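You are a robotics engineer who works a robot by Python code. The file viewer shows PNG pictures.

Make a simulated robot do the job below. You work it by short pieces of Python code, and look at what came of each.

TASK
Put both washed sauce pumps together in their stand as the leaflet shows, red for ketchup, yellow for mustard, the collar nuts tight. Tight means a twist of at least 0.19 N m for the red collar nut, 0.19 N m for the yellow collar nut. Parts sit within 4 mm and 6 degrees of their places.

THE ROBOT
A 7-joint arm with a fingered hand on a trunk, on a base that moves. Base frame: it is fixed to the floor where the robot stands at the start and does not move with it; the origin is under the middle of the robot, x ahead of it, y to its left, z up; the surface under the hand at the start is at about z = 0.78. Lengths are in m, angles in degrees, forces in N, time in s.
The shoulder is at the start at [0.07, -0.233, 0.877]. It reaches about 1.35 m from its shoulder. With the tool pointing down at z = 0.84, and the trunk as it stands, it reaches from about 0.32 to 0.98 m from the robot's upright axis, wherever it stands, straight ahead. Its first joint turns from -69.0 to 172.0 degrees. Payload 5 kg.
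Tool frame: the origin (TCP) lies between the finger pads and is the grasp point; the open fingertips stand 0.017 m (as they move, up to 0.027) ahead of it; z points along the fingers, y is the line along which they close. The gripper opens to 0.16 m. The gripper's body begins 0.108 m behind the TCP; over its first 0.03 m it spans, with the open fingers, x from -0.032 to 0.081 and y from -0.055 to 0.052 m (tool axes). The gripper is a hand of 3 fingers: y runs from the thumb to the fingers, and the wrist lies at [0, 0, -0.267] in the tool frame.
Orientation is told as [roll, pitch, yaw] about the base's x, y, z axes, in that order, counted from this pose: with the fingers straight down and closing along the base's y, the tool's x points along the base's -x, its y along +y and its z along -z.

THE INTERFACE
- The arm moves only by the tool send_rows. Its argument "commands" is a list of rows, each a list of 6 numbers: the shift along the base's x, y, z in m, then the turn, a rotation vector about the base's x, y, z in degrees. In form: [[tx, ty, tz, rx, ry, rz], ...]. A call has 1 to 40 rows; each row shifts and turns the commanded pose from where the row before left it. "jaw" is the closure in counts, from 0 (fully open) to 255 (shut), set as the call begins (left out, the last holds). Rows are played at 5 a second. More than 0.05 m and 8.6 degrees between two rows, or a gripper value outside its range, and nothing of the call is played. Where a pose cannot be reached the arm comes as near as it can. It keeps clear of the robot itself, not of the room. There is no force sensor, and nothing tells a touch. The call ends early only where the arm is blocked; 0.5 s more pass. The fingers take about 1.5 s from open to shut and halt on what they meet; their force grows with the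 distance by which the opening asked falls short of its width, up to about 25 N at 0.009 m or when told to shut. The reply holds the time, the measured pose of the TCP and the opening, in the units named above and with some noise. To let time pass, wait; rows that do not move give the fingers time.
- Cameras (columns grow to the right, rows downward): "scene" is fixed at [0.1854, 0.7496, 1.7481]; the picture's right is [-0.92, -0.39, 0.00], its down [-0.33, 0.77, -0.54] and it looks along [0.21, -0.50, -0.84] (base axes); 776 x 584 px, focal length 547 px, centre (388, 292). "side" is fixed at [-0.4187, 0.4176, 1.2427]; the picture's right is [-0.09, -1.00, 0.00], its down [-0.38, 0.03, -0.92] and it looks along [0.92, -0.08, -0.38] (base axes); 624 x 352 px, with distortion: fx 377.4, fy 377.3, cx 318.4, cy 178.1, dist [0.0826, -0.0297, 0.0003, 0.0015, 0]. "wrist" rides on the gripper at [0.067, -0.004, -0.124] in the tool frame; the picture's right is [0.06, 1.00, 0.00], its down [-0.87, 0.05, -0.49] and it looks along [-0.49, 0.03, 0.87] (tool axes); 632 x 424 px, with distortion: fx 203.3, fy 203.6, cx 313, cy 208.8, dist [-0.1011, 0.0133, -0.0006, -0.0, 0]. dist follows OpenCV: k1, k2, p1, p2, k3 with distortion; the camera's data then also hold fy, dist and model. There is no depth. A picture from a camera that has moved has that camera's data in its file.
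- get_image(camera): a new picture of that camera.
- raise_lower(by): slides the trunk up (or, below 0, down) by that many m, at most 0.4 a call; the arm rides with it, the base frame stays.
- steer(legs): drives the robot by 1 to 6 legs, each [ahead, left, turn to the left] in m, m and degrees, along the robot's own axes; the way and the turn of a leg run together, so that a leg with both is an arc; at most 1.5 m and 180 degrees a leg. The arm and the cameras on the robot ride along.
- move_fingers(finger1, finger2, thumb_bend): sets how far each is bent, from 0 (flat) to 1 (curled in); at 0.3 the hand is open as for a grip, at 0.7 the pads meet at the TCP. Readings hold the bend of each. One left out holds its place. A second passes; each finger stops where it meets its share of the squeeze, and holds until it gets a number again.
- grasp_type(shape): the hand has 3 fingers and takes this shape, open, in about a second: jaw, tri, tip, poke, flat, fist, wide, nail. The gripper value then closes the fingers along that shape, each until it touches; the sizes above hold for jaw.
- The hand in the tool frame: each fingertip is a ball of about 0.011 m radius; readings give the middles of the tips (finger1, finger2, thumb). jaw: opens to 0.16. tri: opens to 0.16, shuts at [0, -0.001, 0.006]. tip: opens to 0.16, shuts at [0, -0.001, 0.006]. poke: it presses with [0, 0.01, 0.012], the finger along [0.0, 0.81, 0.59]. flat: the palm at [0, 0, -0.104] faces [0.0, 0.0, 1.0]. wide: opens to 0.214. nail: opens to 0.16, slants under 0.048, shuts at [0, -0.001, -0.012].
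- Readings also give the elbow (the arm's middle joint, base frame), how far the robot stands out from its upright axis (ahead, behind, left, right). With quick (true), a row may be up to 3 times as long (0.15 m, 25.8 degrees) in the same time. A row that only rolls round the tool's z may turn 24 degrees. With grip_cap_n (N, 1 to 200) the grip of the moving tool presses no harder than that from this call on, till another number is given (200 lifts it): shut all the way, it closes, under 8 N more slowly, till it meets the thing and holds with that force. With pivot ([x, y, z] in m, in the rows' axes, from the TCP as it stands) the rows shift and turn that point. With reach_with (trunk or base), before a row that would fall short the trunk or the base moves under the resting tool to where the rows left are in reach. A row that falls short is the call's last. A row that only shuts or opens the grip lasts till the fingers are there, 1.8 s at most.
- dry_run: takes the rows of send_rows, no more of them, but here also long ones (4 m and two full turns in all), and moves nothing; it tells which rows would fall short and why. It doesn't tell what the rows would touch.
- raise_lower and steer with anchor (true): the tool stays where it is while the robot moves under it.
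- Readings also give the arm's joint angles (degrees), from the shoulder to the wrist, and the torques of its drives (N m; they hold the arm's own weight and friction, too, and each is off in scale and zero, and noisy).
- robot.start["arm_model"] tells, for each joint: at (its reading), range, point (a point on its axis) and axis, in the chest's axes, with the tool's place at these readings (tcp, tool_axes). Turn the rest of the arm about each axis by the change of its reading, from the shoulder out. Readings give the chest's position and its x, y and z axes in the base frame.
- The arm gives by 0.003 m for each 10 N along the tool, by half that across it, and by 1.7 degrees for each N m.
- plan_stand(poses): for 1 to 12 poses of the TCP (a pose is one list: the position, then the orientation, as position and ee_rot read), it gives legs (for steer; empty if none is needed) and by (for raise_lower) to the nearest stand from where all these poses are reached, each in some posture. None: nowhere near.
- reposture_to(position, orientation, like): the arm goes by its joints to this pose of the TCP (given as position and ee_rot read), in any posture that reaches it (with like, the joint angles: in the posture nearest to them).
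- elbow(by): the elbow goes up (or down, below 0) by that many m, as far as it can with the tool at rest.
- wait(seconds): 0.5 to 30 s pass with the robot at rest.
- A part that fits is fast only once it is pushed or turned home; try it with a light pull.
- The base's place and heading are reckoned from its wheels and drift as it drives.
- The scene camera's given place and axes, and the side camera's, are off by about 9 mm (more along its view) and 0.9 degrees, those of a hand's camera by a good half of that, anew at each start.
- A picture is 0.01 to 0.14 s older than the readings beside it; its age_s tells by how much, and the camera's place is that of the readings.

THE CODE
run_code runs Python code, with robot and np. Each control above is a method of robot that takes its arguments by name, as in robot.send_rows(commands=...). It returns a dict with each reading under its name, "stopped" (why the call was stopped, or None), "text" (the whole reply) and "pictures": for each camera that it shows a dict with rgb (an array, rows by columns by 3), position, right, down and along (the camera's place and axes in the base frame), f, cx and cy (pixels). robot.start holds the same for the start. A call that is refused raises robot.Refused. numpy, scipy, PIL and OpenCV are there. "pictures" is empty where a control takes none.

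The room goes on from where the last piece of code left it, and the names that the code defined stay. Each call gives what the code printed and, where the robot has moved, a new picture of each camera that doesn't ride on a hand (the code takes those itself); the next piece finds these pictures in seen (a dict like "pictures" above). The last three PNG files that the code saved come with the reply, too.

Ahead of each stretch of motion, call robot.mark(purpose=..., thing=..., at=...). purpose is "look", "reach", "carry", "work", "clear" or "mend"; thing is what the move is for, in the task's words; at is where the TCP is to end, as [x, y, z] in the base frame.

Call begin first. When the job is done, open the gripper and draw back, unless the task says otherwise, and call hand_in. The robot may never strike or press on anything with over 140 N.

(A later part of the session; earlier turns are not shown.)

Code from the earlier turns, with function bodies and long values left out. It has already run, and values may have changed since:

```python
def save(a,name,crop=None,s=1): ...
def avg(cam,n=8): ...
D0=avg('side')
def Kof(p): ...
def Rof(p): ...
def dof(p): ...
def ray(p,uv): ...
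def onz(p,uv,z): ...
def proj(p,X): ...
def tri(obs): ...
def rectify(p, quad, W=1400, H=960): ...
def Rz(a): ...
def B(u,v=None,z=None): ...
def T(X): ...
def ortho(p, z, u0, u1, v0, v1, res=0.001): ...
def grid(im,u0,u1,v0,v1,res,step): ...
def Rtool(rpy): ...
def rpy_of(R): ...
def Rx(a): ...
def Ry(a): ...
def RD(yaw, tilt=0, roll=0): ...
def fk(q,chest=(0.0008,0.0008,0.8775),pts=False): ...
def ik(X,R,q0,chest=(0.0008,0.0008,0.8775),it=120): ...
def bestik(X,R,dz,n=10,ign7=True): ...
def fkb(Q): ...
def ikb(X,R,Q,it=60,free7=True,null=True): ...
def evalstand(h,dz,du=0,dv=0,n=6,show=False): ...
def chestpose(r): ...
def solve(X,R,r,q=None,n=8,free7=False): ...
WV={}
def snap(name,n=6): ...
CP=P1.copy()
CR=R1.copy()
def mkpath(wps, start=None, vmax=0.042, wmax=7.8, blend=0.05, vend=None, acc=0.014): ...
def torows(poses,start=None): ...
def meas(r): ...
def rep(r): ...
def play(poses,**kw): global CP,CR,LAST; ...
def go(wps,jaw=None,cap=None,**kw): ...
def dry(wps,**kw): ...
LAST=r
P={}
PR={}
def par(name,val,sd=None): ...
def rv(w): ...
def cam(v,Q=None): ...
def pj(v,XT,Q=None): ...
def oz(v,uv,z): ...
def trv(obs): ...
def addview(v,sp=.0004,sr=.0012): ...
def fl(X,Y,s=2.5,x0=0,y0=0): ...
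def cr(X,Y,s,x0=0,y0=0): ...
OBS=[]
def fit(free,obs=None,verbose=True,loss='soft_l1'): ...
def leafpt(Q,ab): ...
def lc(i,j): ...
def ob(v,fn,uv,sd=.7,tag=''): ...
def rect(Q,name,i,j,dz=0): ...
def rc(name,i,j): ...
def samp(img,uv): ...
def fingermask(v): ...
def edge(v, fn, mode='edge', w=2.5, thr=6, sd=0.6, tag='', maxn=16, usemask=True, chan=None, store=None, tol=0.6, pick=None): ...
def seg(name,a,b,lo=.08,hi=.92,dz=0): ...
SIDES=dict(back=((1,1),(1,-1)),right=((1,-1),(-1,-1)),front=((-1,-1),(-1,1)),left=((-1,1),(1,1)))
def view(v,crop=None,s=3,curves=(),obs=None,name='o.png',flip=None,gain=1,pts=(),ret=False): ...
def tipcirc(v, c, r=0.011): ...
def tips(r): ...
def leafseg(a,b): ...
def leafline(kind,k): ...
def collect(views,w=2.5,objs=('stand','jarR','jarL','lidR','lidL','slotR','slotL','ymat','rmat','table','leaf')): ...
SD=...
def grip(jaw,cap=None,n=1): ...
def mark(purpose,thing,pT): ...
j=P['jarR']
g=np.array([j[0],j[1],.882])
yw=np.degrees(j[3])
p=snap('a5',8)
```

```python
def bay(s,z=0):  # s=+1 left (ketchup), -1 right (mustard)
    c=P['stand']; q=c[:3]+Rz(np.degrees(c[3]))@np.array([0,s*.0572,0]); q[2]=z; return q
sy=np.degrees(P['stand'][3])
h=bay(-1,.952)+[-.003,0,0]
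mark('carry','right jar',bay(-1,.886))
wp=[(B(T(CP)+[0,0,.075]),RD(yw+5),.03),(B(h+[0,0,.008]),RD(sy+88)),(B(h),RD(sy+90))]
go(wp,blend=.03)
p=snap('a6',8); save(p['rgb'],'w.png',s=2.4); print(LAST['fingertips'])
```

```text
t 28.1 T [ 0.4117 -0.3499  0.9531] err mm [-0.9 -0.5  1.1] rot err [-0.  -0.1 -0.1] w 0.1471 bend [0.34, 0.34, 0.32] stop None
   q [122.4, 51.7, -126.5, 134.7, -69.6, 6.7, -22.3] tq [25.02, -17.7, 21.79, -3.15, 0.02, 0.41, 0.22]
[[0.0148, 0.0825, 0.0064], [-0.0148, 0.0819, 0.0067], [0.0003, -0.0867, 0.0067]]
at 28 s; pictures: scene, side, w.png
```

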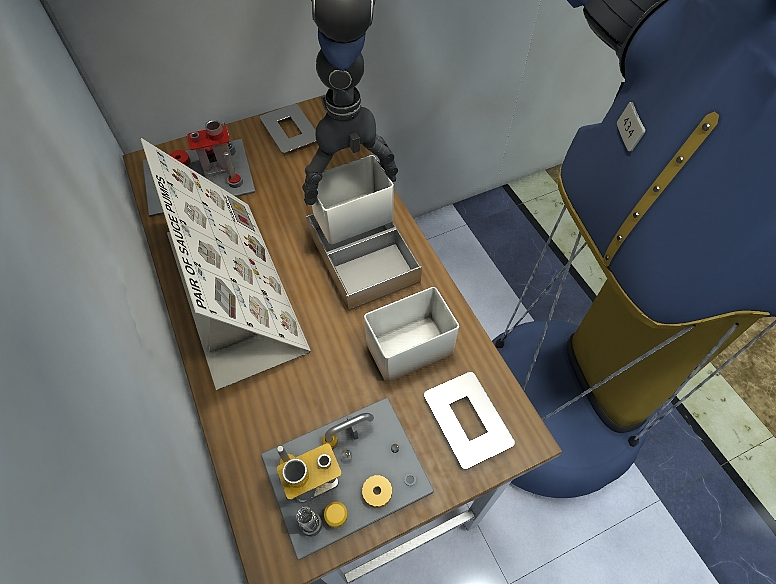

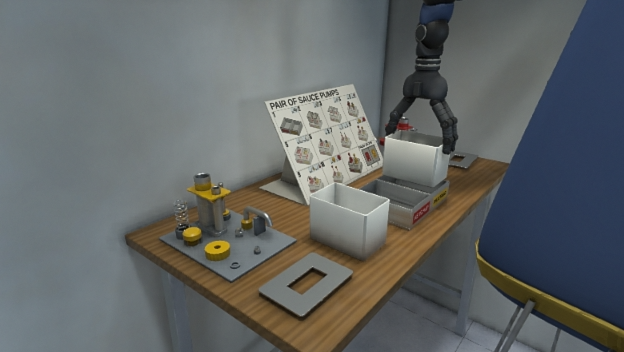

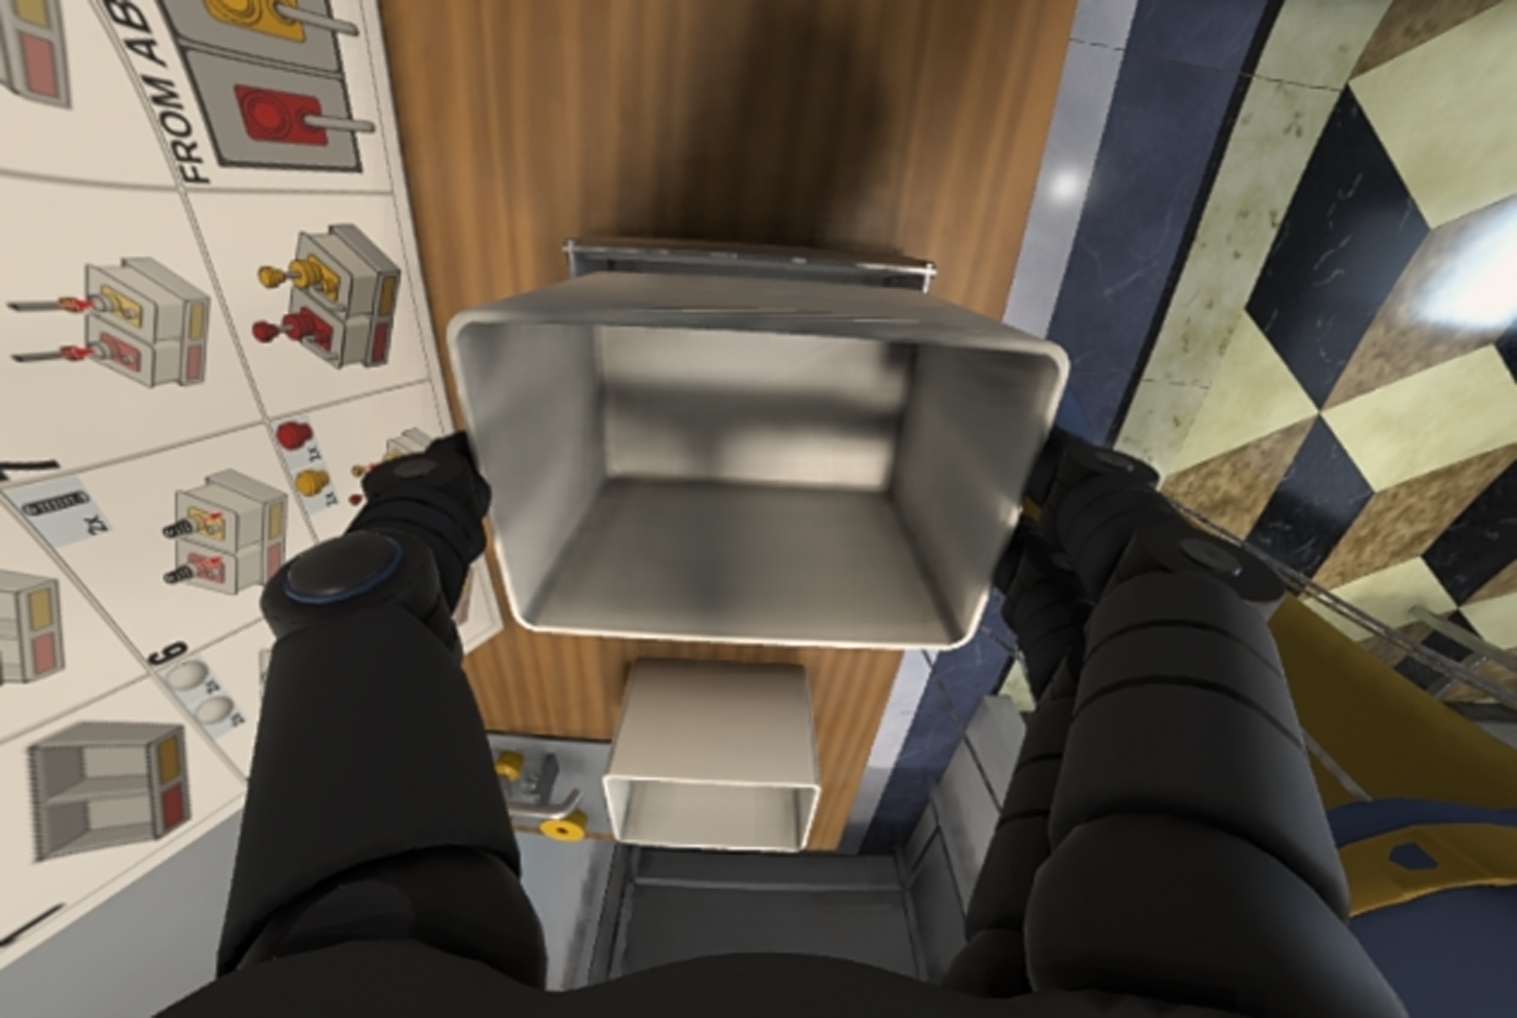

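```python
def fixed(tag,n=8):
    WV['S'+tag]=avg('scene',n); WV['D'+tag]=avg('side',n); return 'S'+tag,'D'+tag
addview('a4'); addview('a6')
ob('a6',rc('stand',1,-1),cr(571,247,2.4),tag='man'); ob('a6',rc('stand',-1,-1),cr(930,271,2.4),tag='man')
ob('a4',rc('stand',-1,-1),fl(241,709,1.7),tag='man'); ob('a4',rc('stand',1,1),fl(70,341,1.7),tag='man')
fixed('6')
par('jarH',[.4145,-.3499,.961,np.radians(sy),.1465,.0965])
CAL=[o for o in OBS]
for w in (3.5,1.8):
    OBS[:]=CAL
    collect(['a4'],w,('stand','jarR','lidR','slotR','leaf'))
    collect(['a6'],w,('jarL','leaf'))
    edge('a6',seg('stand',*SIDES['right']),'ridge',w=w,thr=3,tag='e'); edge('a6',seg('table',*SIDES['front']),w=w,tag='e',sd=1.2)
    for v in ('a6','S6','D6'):
        for k,(a,b) in SIDES.items(): edge(v,seg('jarH',a,b),'ridge',w=w,tag='e',maxn=6)
    SD,pr=fit(list(P),loss='cauchy')
for k in ('he','cS','cD','n_a1','n_a2','n_a3','n_a4','n_a6','stand','jarH','jarR','jarL','leaf','leafsz','ymat','rmat','lidR','lidL'): print(k,P[k],SD[k])
print(bay(-1))
view('a6',s=2.4,obs=OBS,name='o1.png')
```

```text
a4 {'stand': 443, 'jarR': 275, 'lidR': 371, 'slotR': 33, 'leaf': 499}
a6 {'jarL': 118, 'leaf': 510}
rms px {'a1': 0.34, 'a2': 0.2, 'a3': 0.43, 'S': 0.42, 'D': 0.37, 'w0': 0.3, 'a6': 0.65, 'a4': 0.59, 'S6': 1.12, 'D6': 1.06}
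a4 {'stand': 372, 'jarR': 319, 'lidR': 339, 'slotR': 33, 'leaf': 514}
a6 {'jarL': 119, 'leaf': 530}
rms px {'a1': 0.35, 'a2': 0.2, 'a3': 0.43, 'S': 0.41, 'D': 0.37, 'w0': 0.3, 'a6': 0.53, 'a4': 0.53, 'S6': 0.55, 'D6': 0.93}
he [ 0.0017 -0.002   0.0017 -0.0053 -0.0083 -0.0049] [0.0004 0.0007 0.0008 0.001  0.0013 0.0015]
cS [ 0.0057 -0.0017 -0.0112 -0.0074  0.0098  0.024 ] [0.0023 0.0017 0.0018 0.0013 0.0018 0.0018]
cD [ 0.0002 -0.0017  0.0034 -0.0009  0.0021 -0.0118] [0.0024 0.0018 0.0022 0.0015 0.0021 0.0015]
n_a1 [ 0.0002 -0.0004  0.0009 -0.0003 -0.0004 -0.0008] [0.0003 0.0003 0.0003 0.0008 0.0008 0.0007]
n_a2 [ 0.0003 -0.0001 -0.0002  0.0006 -0.0001  0.0006] [0.0003 0.0004 0.0003 0.001  0.001  0.0009]
n_a3 [ 0.0003  0.0003 -0.     -0.0008 -0.0006  0.0001] [0.0003 0.0003 0.0003 0.0008 0.0008 0.0007]
n_a4 [-0.0008  0.0002 -0.0006  0.0003  0.0009 -0.0012] [0.0003 0.0003 0.0003 0.0008 0.0009 0.0007]
n_a6 [ 0.      0.      0.0003 -0.0001  0.0004  0.0015] [0.0004 0.0004 0.0003 0.001  0.0011 0.0009]
stand [ 0.4163 -0.2924  0.8373 -0.0138  0.1604  0.226 ] [0.0005 0.0005 0.0012 0.0023 0.0003 0.0004]
jarH [ 0.4136 -0.3494  0.9587 -0.0061  0.1531  0.0971] [0.0005 0.0005 0.0011 0.0031 0.0006 0.0004]
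jarR [ 0.4696 -0.5162  0.8919 -0.0017  0.0964  0.1472] [0.0004 0.0005 0.0011 0.0034 0.0003 0.0004]
jarL [ 0.4271 -0.0467  0.8914 -0.0185  0.1461  0.096 ] [0.0009 0.0007 0.0012 0.0047 0.0004 0.0005]
leaf [ 0.6065 -0.1239  0.7872 -0.0201 -0.0031  0.5225] [0.0009 0.0007 0.0012 0.0019 0.0009 0.0014]
leafsz [0.4187 0.2991] [0.0007 0.0006]
ymat [ 0.638   0.1216  0.7887 -0.0113  0.2456  0.1864] [0.0013 0.001  0.0013 0.0033 0.0007 0.0007]
rmat [ 0.6794 -0.6862  0.7905 -0.1431  0.246   0.1875] [0.0009 0.0012 0.0014 0.0046 0.001  0.0013]
lidR [ 0.4191 -0.7458  0.7934  0.0561  0.1083  0.1634] [0.0006 0.0011 0.0015 0.0037 0.0005 0.0009]
lidL [ 0.399   0.1314  0.7934 -0.0186  0.1065  0.1583] [0.0012 0.001  0.0013 0.0058 0.0005 0.0006]
[ 0.4155 -0.3496  0.    ]
at 28 s; pictures: o1.png
```

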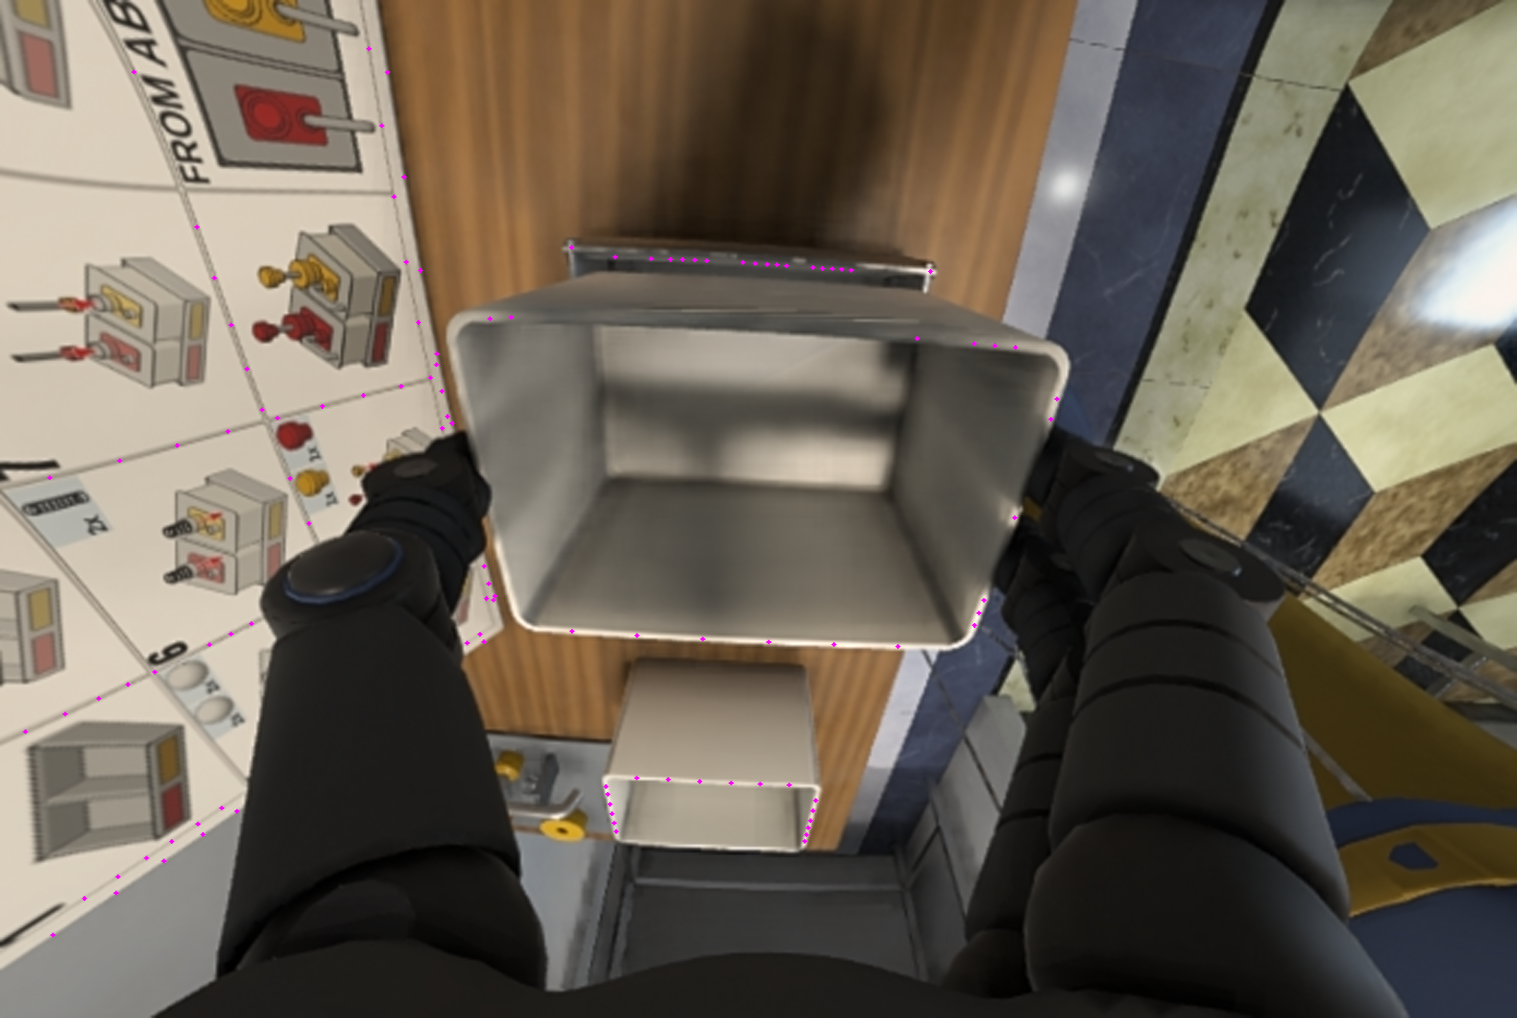

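```python
def uses(o,name):
    class Spy(dict):
        def __getitem__(s,k): s.seen.add(k); return dict.__getitem__(s,k)
    q=Spy(P); q.seen=set(); o[1](q); return name in q.seen
OBS[:]=[o for o in OBS if not uses(o,'jarH')]; del P['jarH']
sy=np.degrees(P['stand'][3])
h=T(CP)+[.0013,0,0]
go([(B([h[0],h[1],.935]),RD(sy+90),.008),(B([h[0],h[1],.897]),None,.014),(B([h[0],h[1],.885]),None,.005)],blend=0)
p=snap('a7',6)
j=P['jarL']; g=np.array([j[0],j[1],.882]); yw=90+np.degrees(j[3])
mark('clear','right jar',[h[0],h[1],.935])
grip(30)
p=snap('a8',6)
save(np.vstack([WV['a7']['rgb'],WV['a8']['rgb']]),'w.png',s=1.5)
```

```text
t 30.1 T [ 0.4143 -0.3504  0.8901] err mm [ 0.4 -1.   5.1] rot err [ 0.   0.2 -0.5] w 0.1443 bend [0.35, 0.35, 0.33] stop None
   q [114.6, 51.7, -125.8, 132.8, -68.5, 0.4, -23.3] tq [20.08, -14.35, 15.87, 2.25, 1.16, 0.76, 0.15]
t 31.7 T [ 0.4133 -0.349   0.8863] err mm [-0.6  0.4  1.3] rot err [ 0.   0.1 -0.2] w 0.1883 bend [0.19, 0.19, 0.1] stop None
   q [114.3, 51.6, -126.0, 132.9, -68.2, -0.2, -23.5] tq [25.89, -13.53, 21.4, -0.21, 0.03, 0.37, 0.2]
   tips [[0.0149, 0.1051, -0.0035], [-0.0156, 0.1047, -0.0029], [0.0004, -0.1056, -0.0037]]
at 32 s; pictures: scene, side, w.png
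```

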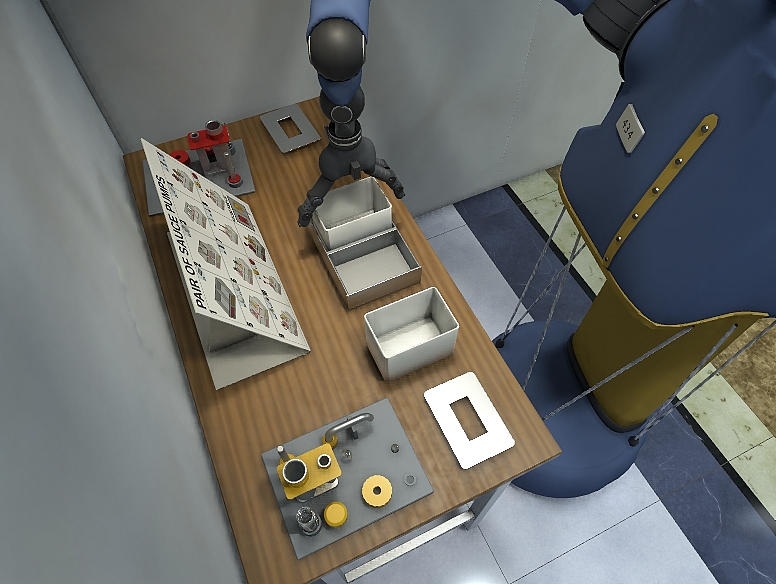

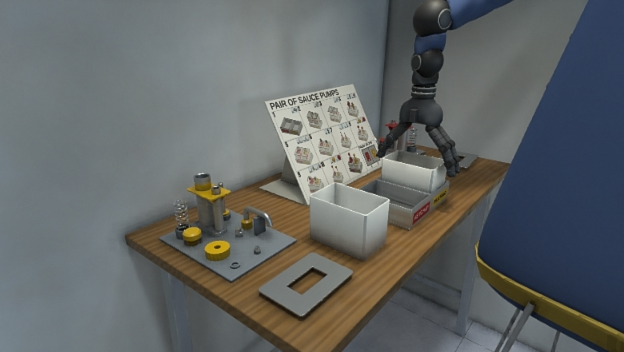

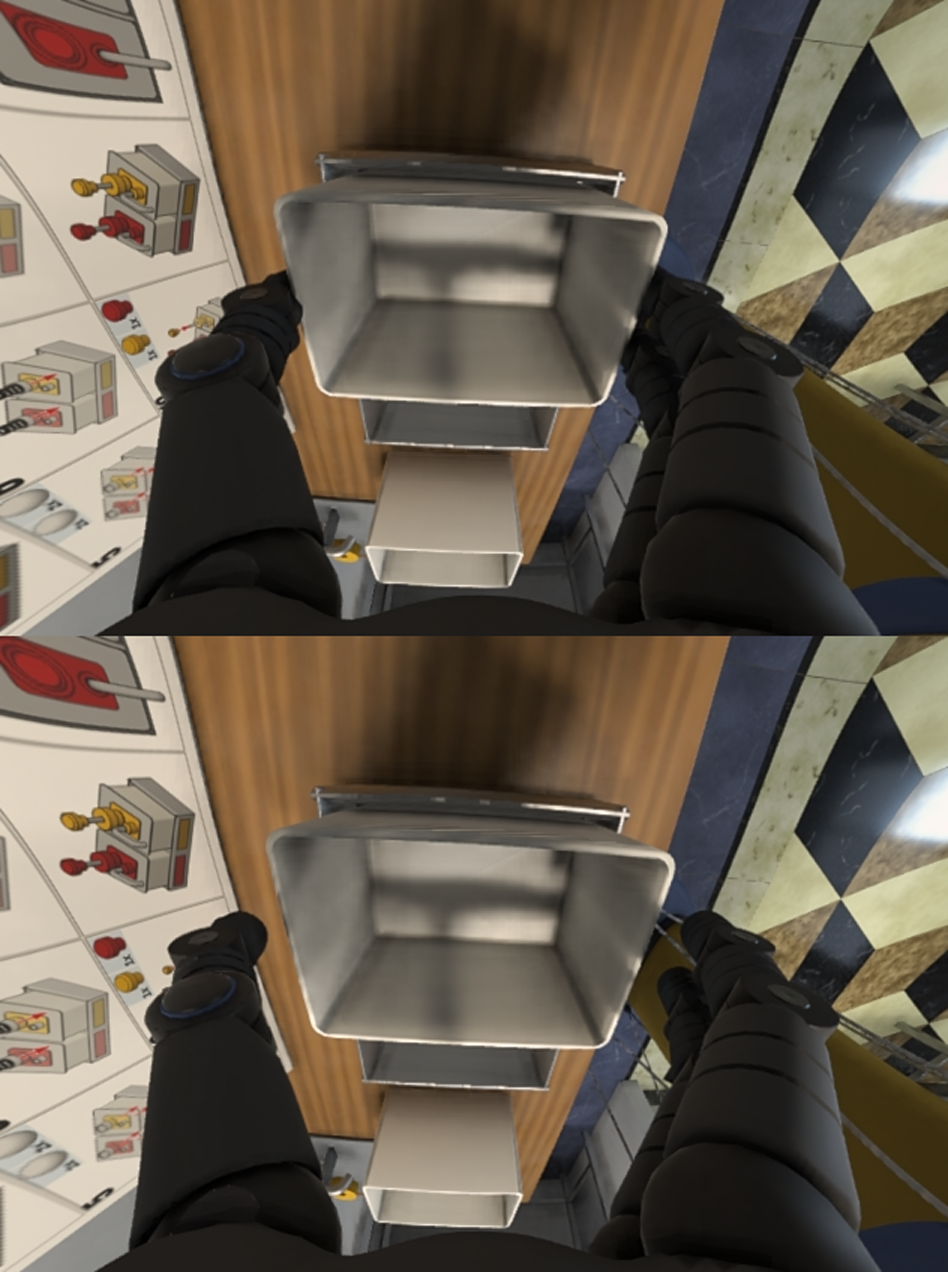

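```python
mark('reach','left jar',g)
c=T(CP)
go([(B([c[0],c[1]+.01,.945]),None),(B([g[0],g[1]-.01,.945]),RD(yw)),(B(g),RD(yw),.02)],blend=.04)
p=snap('a9',6); fixed('9')
par('jarY',[.4155,-.3496,.897,np.radians(sy),.1468,.0965],None); PR['jarY']=(P['jarY'].copy(),np.array([1,1,1,1,.0004,.0004]))
def fitrim(name,views,ws=(3,1.5),mode='ridge',sides=SIDES,free=None,thr=6):
    for w in ws:
        L=[]
        for v in views:
            for k in sides: edge(v,seg(name,*SIDES[k]),mode,w=w,thr=thr,maxn=6,store=L)
        SD,pr=fit(free or [name],L,loss='cauchy',verbose=(w==ws[-1]))
    print(name,P[name],SD[name]); return L
L=fitrim('jarY',['S9','D9','a8'])
view('S9',(280,150,480,400),4,[seg('jarY',*s) for s in SIDES.values()]+[seg('stand',*s) for s in SIDES.values()],name='o1.png')
view('a9',s=2,curves=[seg('jarL',*s) for s in SIDES.values()],name='o2.png')
```

```text
t 34.8 T [ 0.4259 -0.0495  0.8824] err mm [-1.2 -2.8  0.4] rot err [0.  0.2 0.1] w 0.1883 bend [0.19, 0.19, 0.1] stop None
   q [107.3, 16.4, -114.3, 130.6, -64.9, 0.6, 10.8] tq [31.12, 2.35, 21.79, -0.58, 0.09, 0.3, 0.21]
rms px {'S9': 0.23, 'D9': 0.18, 'a8': 0.38}
jarY [ 0.4133 -0.3493  0.8986 -0.0137  0.1469  0.0958] [0.0001 0.0002 0.0002 0.0042 0.0003 0.0003]
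at 35 s; pictures: scene, side, o1.png, o2.png
```

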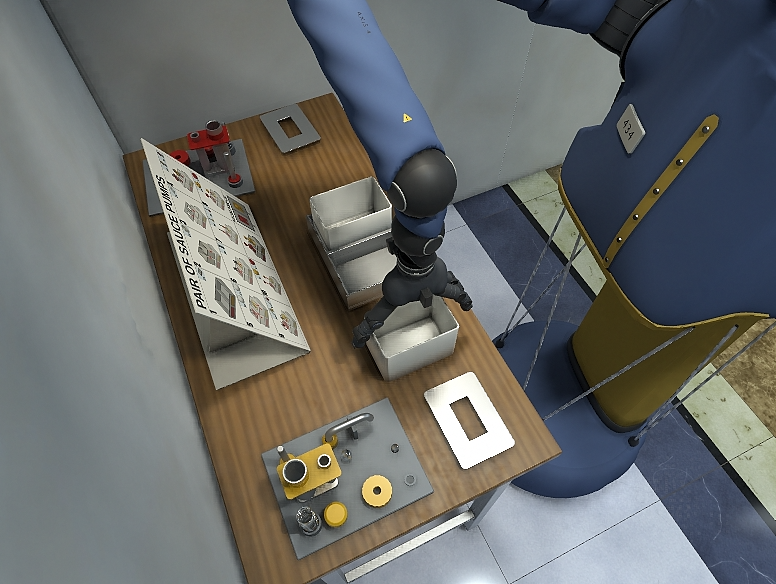

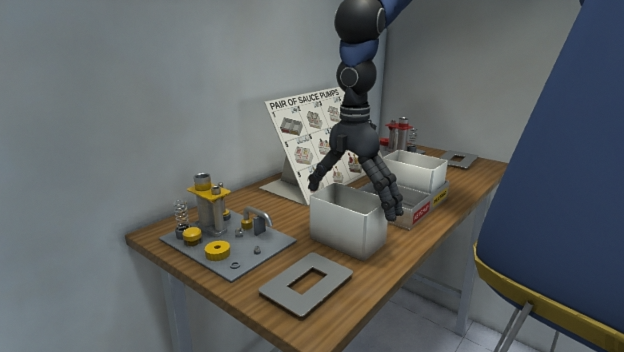

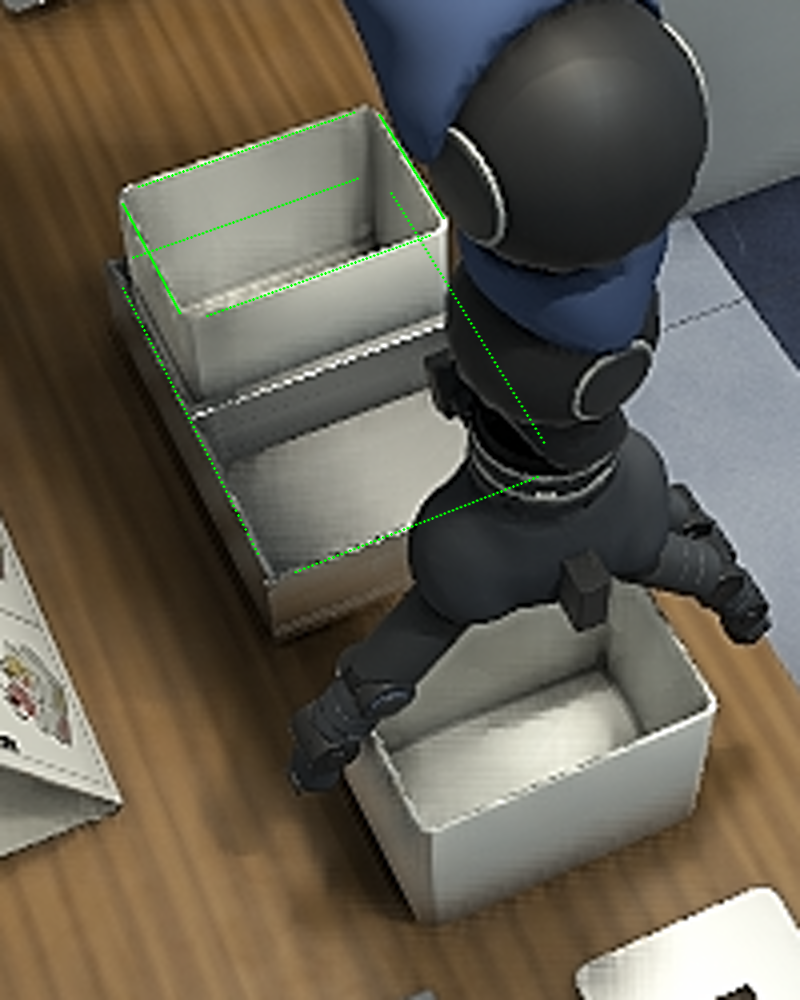

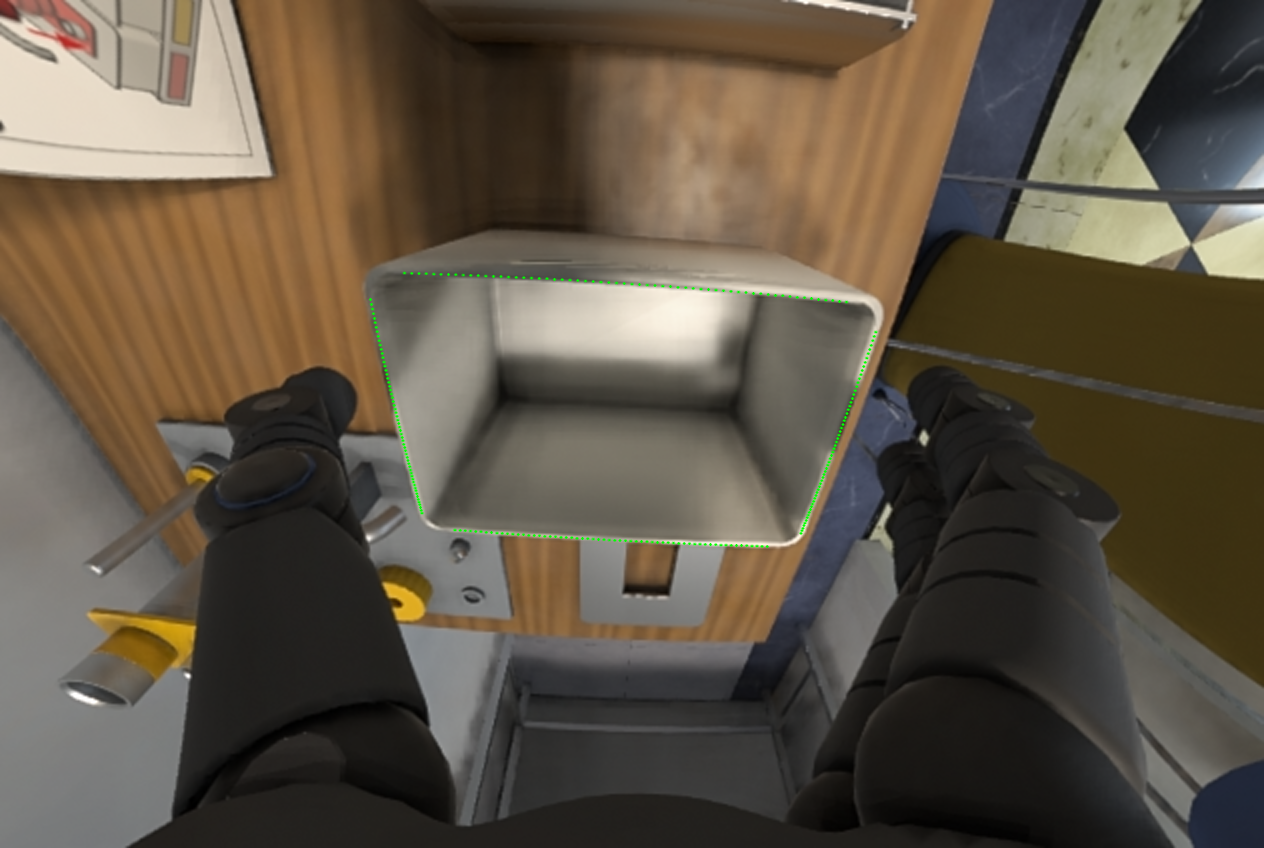

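```python
print('floor',trv([('a3',fl(361,954)),('a4',fl(146,629,1.7))]),trv([('a3',fl(503,970)),('a4',fl(253,650,1.7))]))
print('floor S',oz('S',cr(1023,514,4,120,80),.792),oz('S',cr(1023,514,4,120,80),.789), rect(P,'stand',-1,-1))
mark('reach','left jar',g)
r=grip(255,18)
X,R=meas(r); tp=np.array(r['fingertips']); yc=((tp[0,1]+tp[1,1])/2+tp[2,1])/2
off=np.array([-yc,P['jarL'][1]-T(X)[1],0]); zg=T(X)[2]; print('jar rel TCP',off,zg)
h=bay(1,.953)-off
mark('carry','left jar',bay(1,.889))
go([(B(T(CP)+[0,0,.078]),None,.03),(B(h+[0,0,.007]),RD(sy+90)),(B(h),RD(sy+90))],blend=.03)
p=snap('b0',6); fixed('b0'); X,R=meas(LAST)
par('jarH',list(T(X)+off+[0,0,.8914-zg])+[np.radians(sy),.1468,.0962],[1,1,.002,1,.0003,.0003])
L=fitrim('jarH',['b0','Sb0','Db0'],ws=(2,1.2)); print(T(X)+off,bay(1))
view('b0',s=2,curves=[seg('jarH',*s) for s in SIDES.values()]+[seg('stand',*s) for s in SIDES.values()]+[seg('jarY',*s) for s in SIDES.values()],name='o2.png')
```

```text
floor (array([ 0.3373, -0.2913,  0.7801]), [0.0003, 0.0003]) (array([ 0.3534, -0.4037,  0.8385]), [0.0008, 0.0008])
floor S [ 0.3359 -0.3971  0.792 ] [ 0.3349 -0.3995  0.789 ] [ 0.3346 -0.4043  0.8373]
t 37.7 T [ 0.4252 -0.0477  0.883 ] err mm [-1.9 -1.   1. ] rot err [0.  0.1 0.1] w 0.1477 bend [0.35, 0.35, 0.32] stop None
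   q [107.4, 16.4, -114.3, 130.7, -64.9, 0.6, 10.8] tq [30.92, 1.84, 20.77, -0.49, -0.14, 0.27, 0.24]
   tips [[0.0149, 0.0803, 0.0075], [-0.0151, 0.0801, 0.0079], [-0.0002, -0.0895, 0.0047]]
jar rel TCP [0.0047 0.001  0.    ] 0.883
t 40.1 T [ 0.4126 -0.238   0.9515] err mm [ 0.1 -1.8 -1.5] rot err [ 0.1  0.1 -0.2] w 0.1474 bend [0.35, 0.35, 0.32] stop None
   q [116.8, 40.3, -118.0, 137.2, -68.8, 6.6, -6.9] tq [27.9, -9.5, 21.73, -2.51, -0.11, 0.23, 0.29]
rms px {'b0': 0.23, 'Sb0': 0.6, 'Db0': 0.45}
jarH [ 0.4187 -0.2364  0.9586 -0.0165  0.1468  0.0965] [0.0003 0.0002 0.0003 0.003  0.0003 0.0002]
[ 0.4172 -0.237   0.9515] [ 0.4171 -0.2352  0.    ]
at 40 s; pictures: scene, side, o2.png
```

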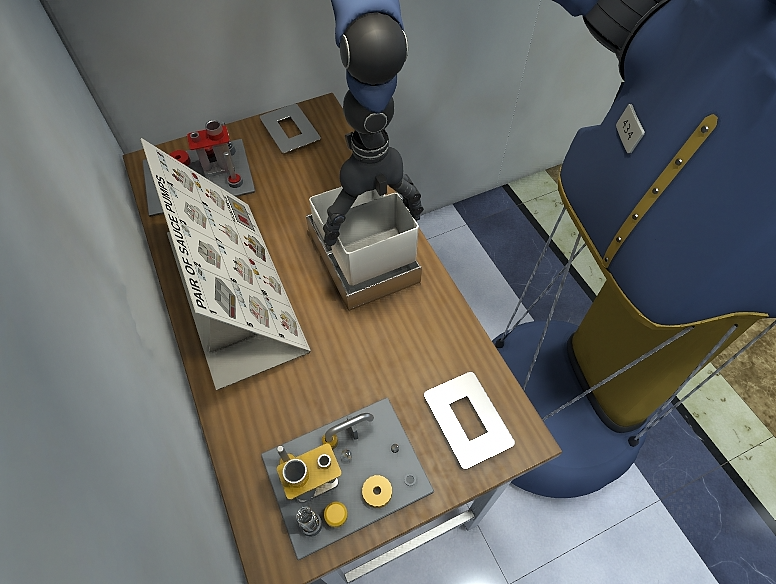

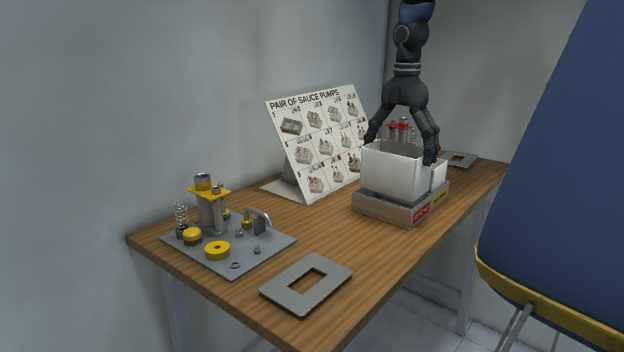

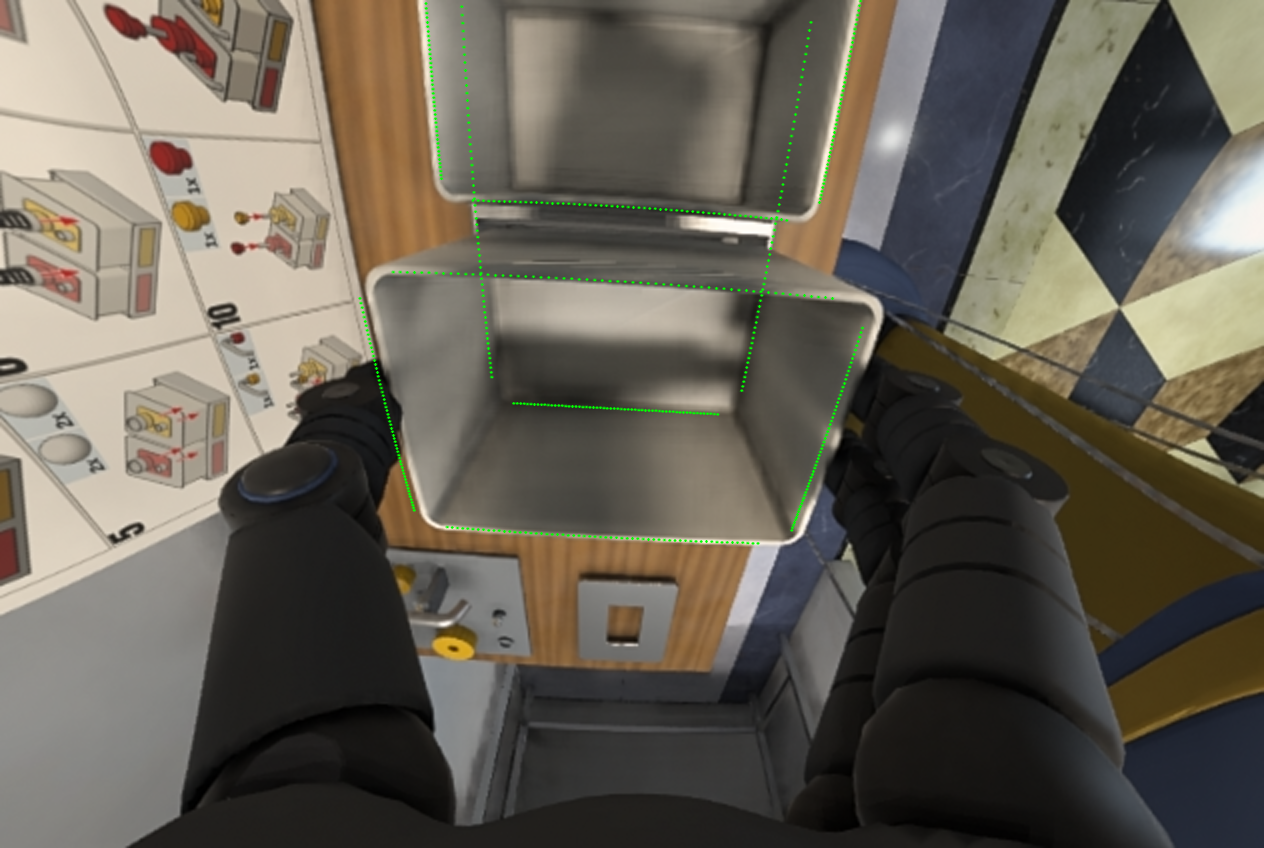

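```python
P['jarH'][0]=.4138
for w in (2,1.2):
    L=[]
    for v in ('b0','Db0'):
        for k in SIDES: edge(v,seg('jarH',*SIDES[k]),'ridge',w=w,maxn=6,store=L,usemask=False)
    SD,pr=fit(['jarH'],L,loss='cauchy')
print(P['jarH'],T(meas(LAST)[0]),LAST['fingertips'])
view('b0',(130,110,500,300),4,curves=[seg('jarH',*s) for s in SIDES.values()]+[tipcirc('b0',c) for c in tips(LAST)],gain=1.6,name='o1.png')
view('Db0',(345,90,465,230),8,curves=[seg('jarH',*s) for s in SIDES.values()]+[tipcirc('Db0',c) for c in tips(LAST)],gain=1.5,name='o2.png')
```

```text
rms px {'b0': 0.31, 'Db0': 0.41}
rms px {'b0': 0.29, 'Db0': 0.36}
[ 0.4146 -0.2366  0.959  -0.0182  0.1469  0.0963] [ 0.4126 -0.238   0.9515] [[0.0149, 0.0803, 0.0075], [-0.0151, 0.0801, 0.0079], [-0.0002, -0.0895, 0.0047]]
at 40 s; pictures: o1.png, o2.png
```

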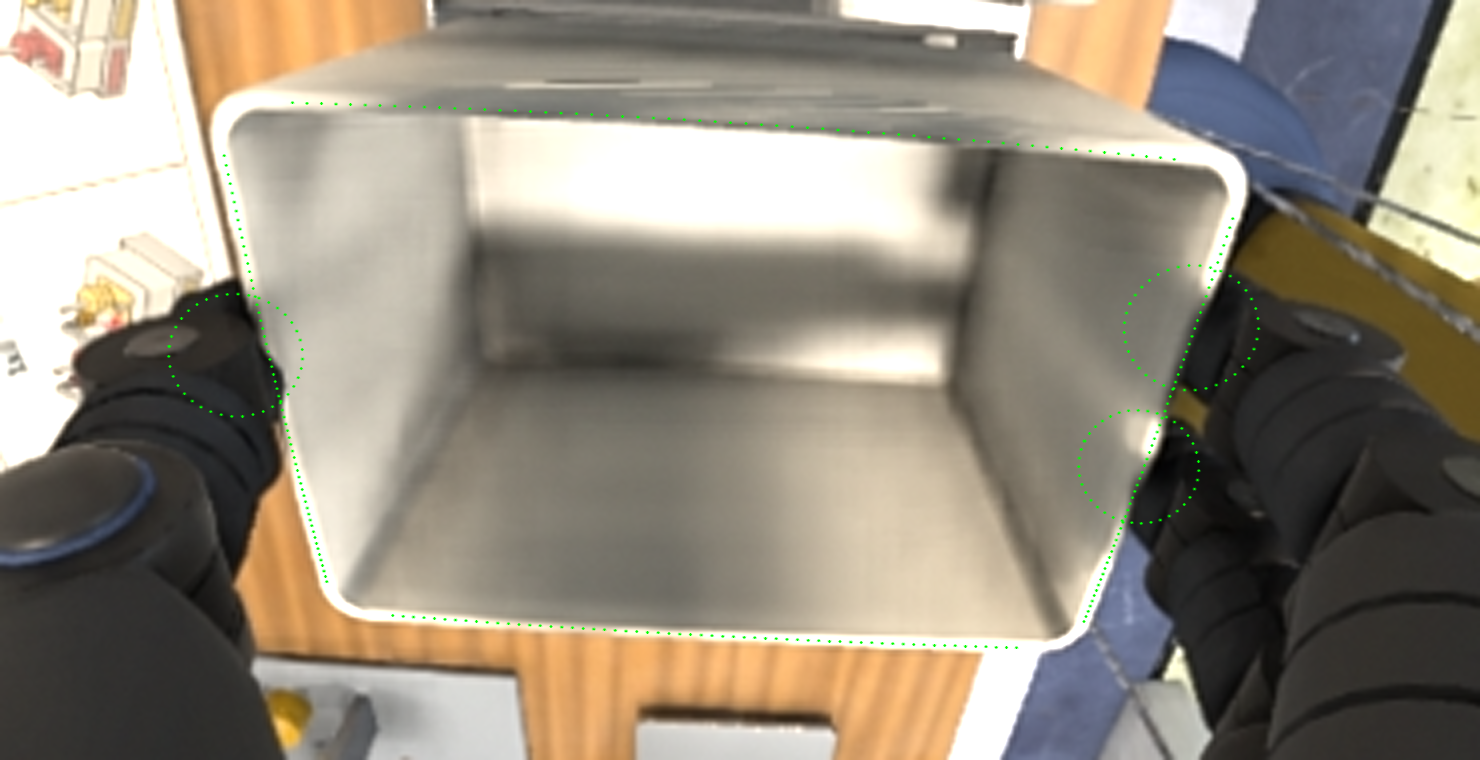

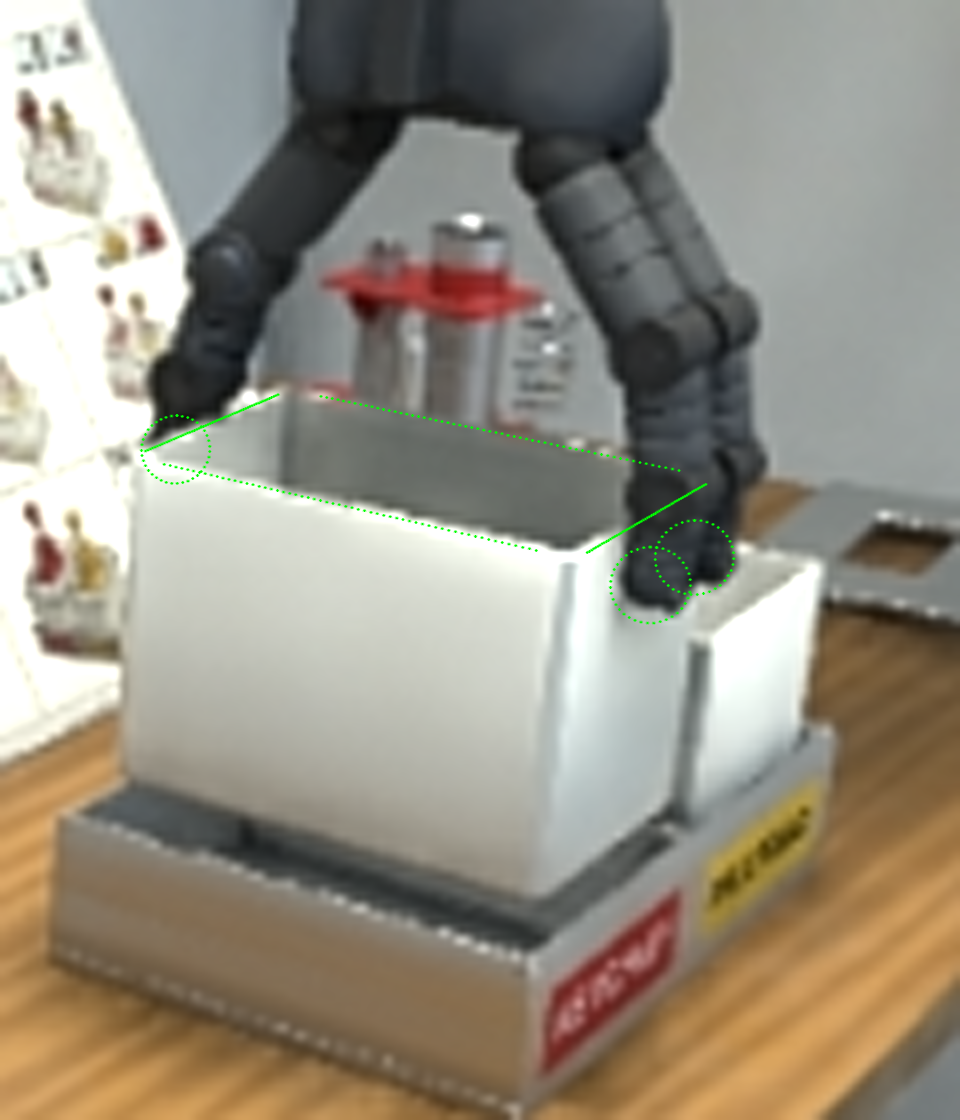

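```python
h=T(CP)+[.0025,.0008,0]
go([(B([h[0],h[1],.940]),RD(sy+90.2),.008),(B([h[0],h[1],.900]),None,.014),(B([h[0],h[1],.8895]),None,.005)],blend=0)
mark('clear','left jar',[h[0],h[1],.95])
grip(30)
p=snap('b1',6); fixed('b1')
par('jarK',[.4171,-.2352,.8986,np.radians(sy),.1468,.0962],[1,1,1,1,.0003,.0003])
L=fitrim('jarK',['b1','Sb1','Db1']); print(bay(1))
view('b1',s=2,curves=[seg('jarK',*s) for s in SIDES.values()]+[seg('stand',*s) for s in SIDES.values()]+[seg('jarY',*s) for s in SIDES.values()],name='o2.png')
view('D',(250,240,365,330),12,name='o1.png',gain=1.5)
```

```text
t 41.7 T [ 0.4137 -0.2366  0.8897] err mm [-1.3 -1.1  0.2] rot err [ 0.   0.2 -0.1] w 0.1471 bend [0.36, 0.36, 0.32] stop None
   q [110.7, 39.0, -120.5, 135.4, -67.0, -0.5, -8.4] tq [26.92, -7.99, 20.81, -0.91, 0.79, 0.15, 0.2]
t 43.3 T [ 0.4142 -0.2373  0.8895] err mm [-0.7 -1.9  0. ] rot err [ 0.1  0.3 -0. ] w 0.1909 bend [0.19, 0.19, 0.07] stop None
   q [110.6, 39.0, -120.5, 135.3, -66.9, -0.6, -8.6] tq [28.25, -7.14, 20.76, -0.03, -0.07, 0.3, 0.21]
   tips [[0.0149, 0.1051, -0.0034], [-0.015, 0.1046, -0.0032], [0.0007, -0.1057, -0.0045]]
rms px {'b1': 0.45, 'Sb1': 0.39, 'Db1': 0.36}
jarK [ 0.4165 -0.2343  0.8988 -0.0046  0.1469  0.0964] [0.0001 0.0002 0.0002 0.0042 0.0002 0.0002]
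[ 0.4171 -0.2352  0.    ]
at 43 s; pictures: scene, side, o2.png, o1.png
```

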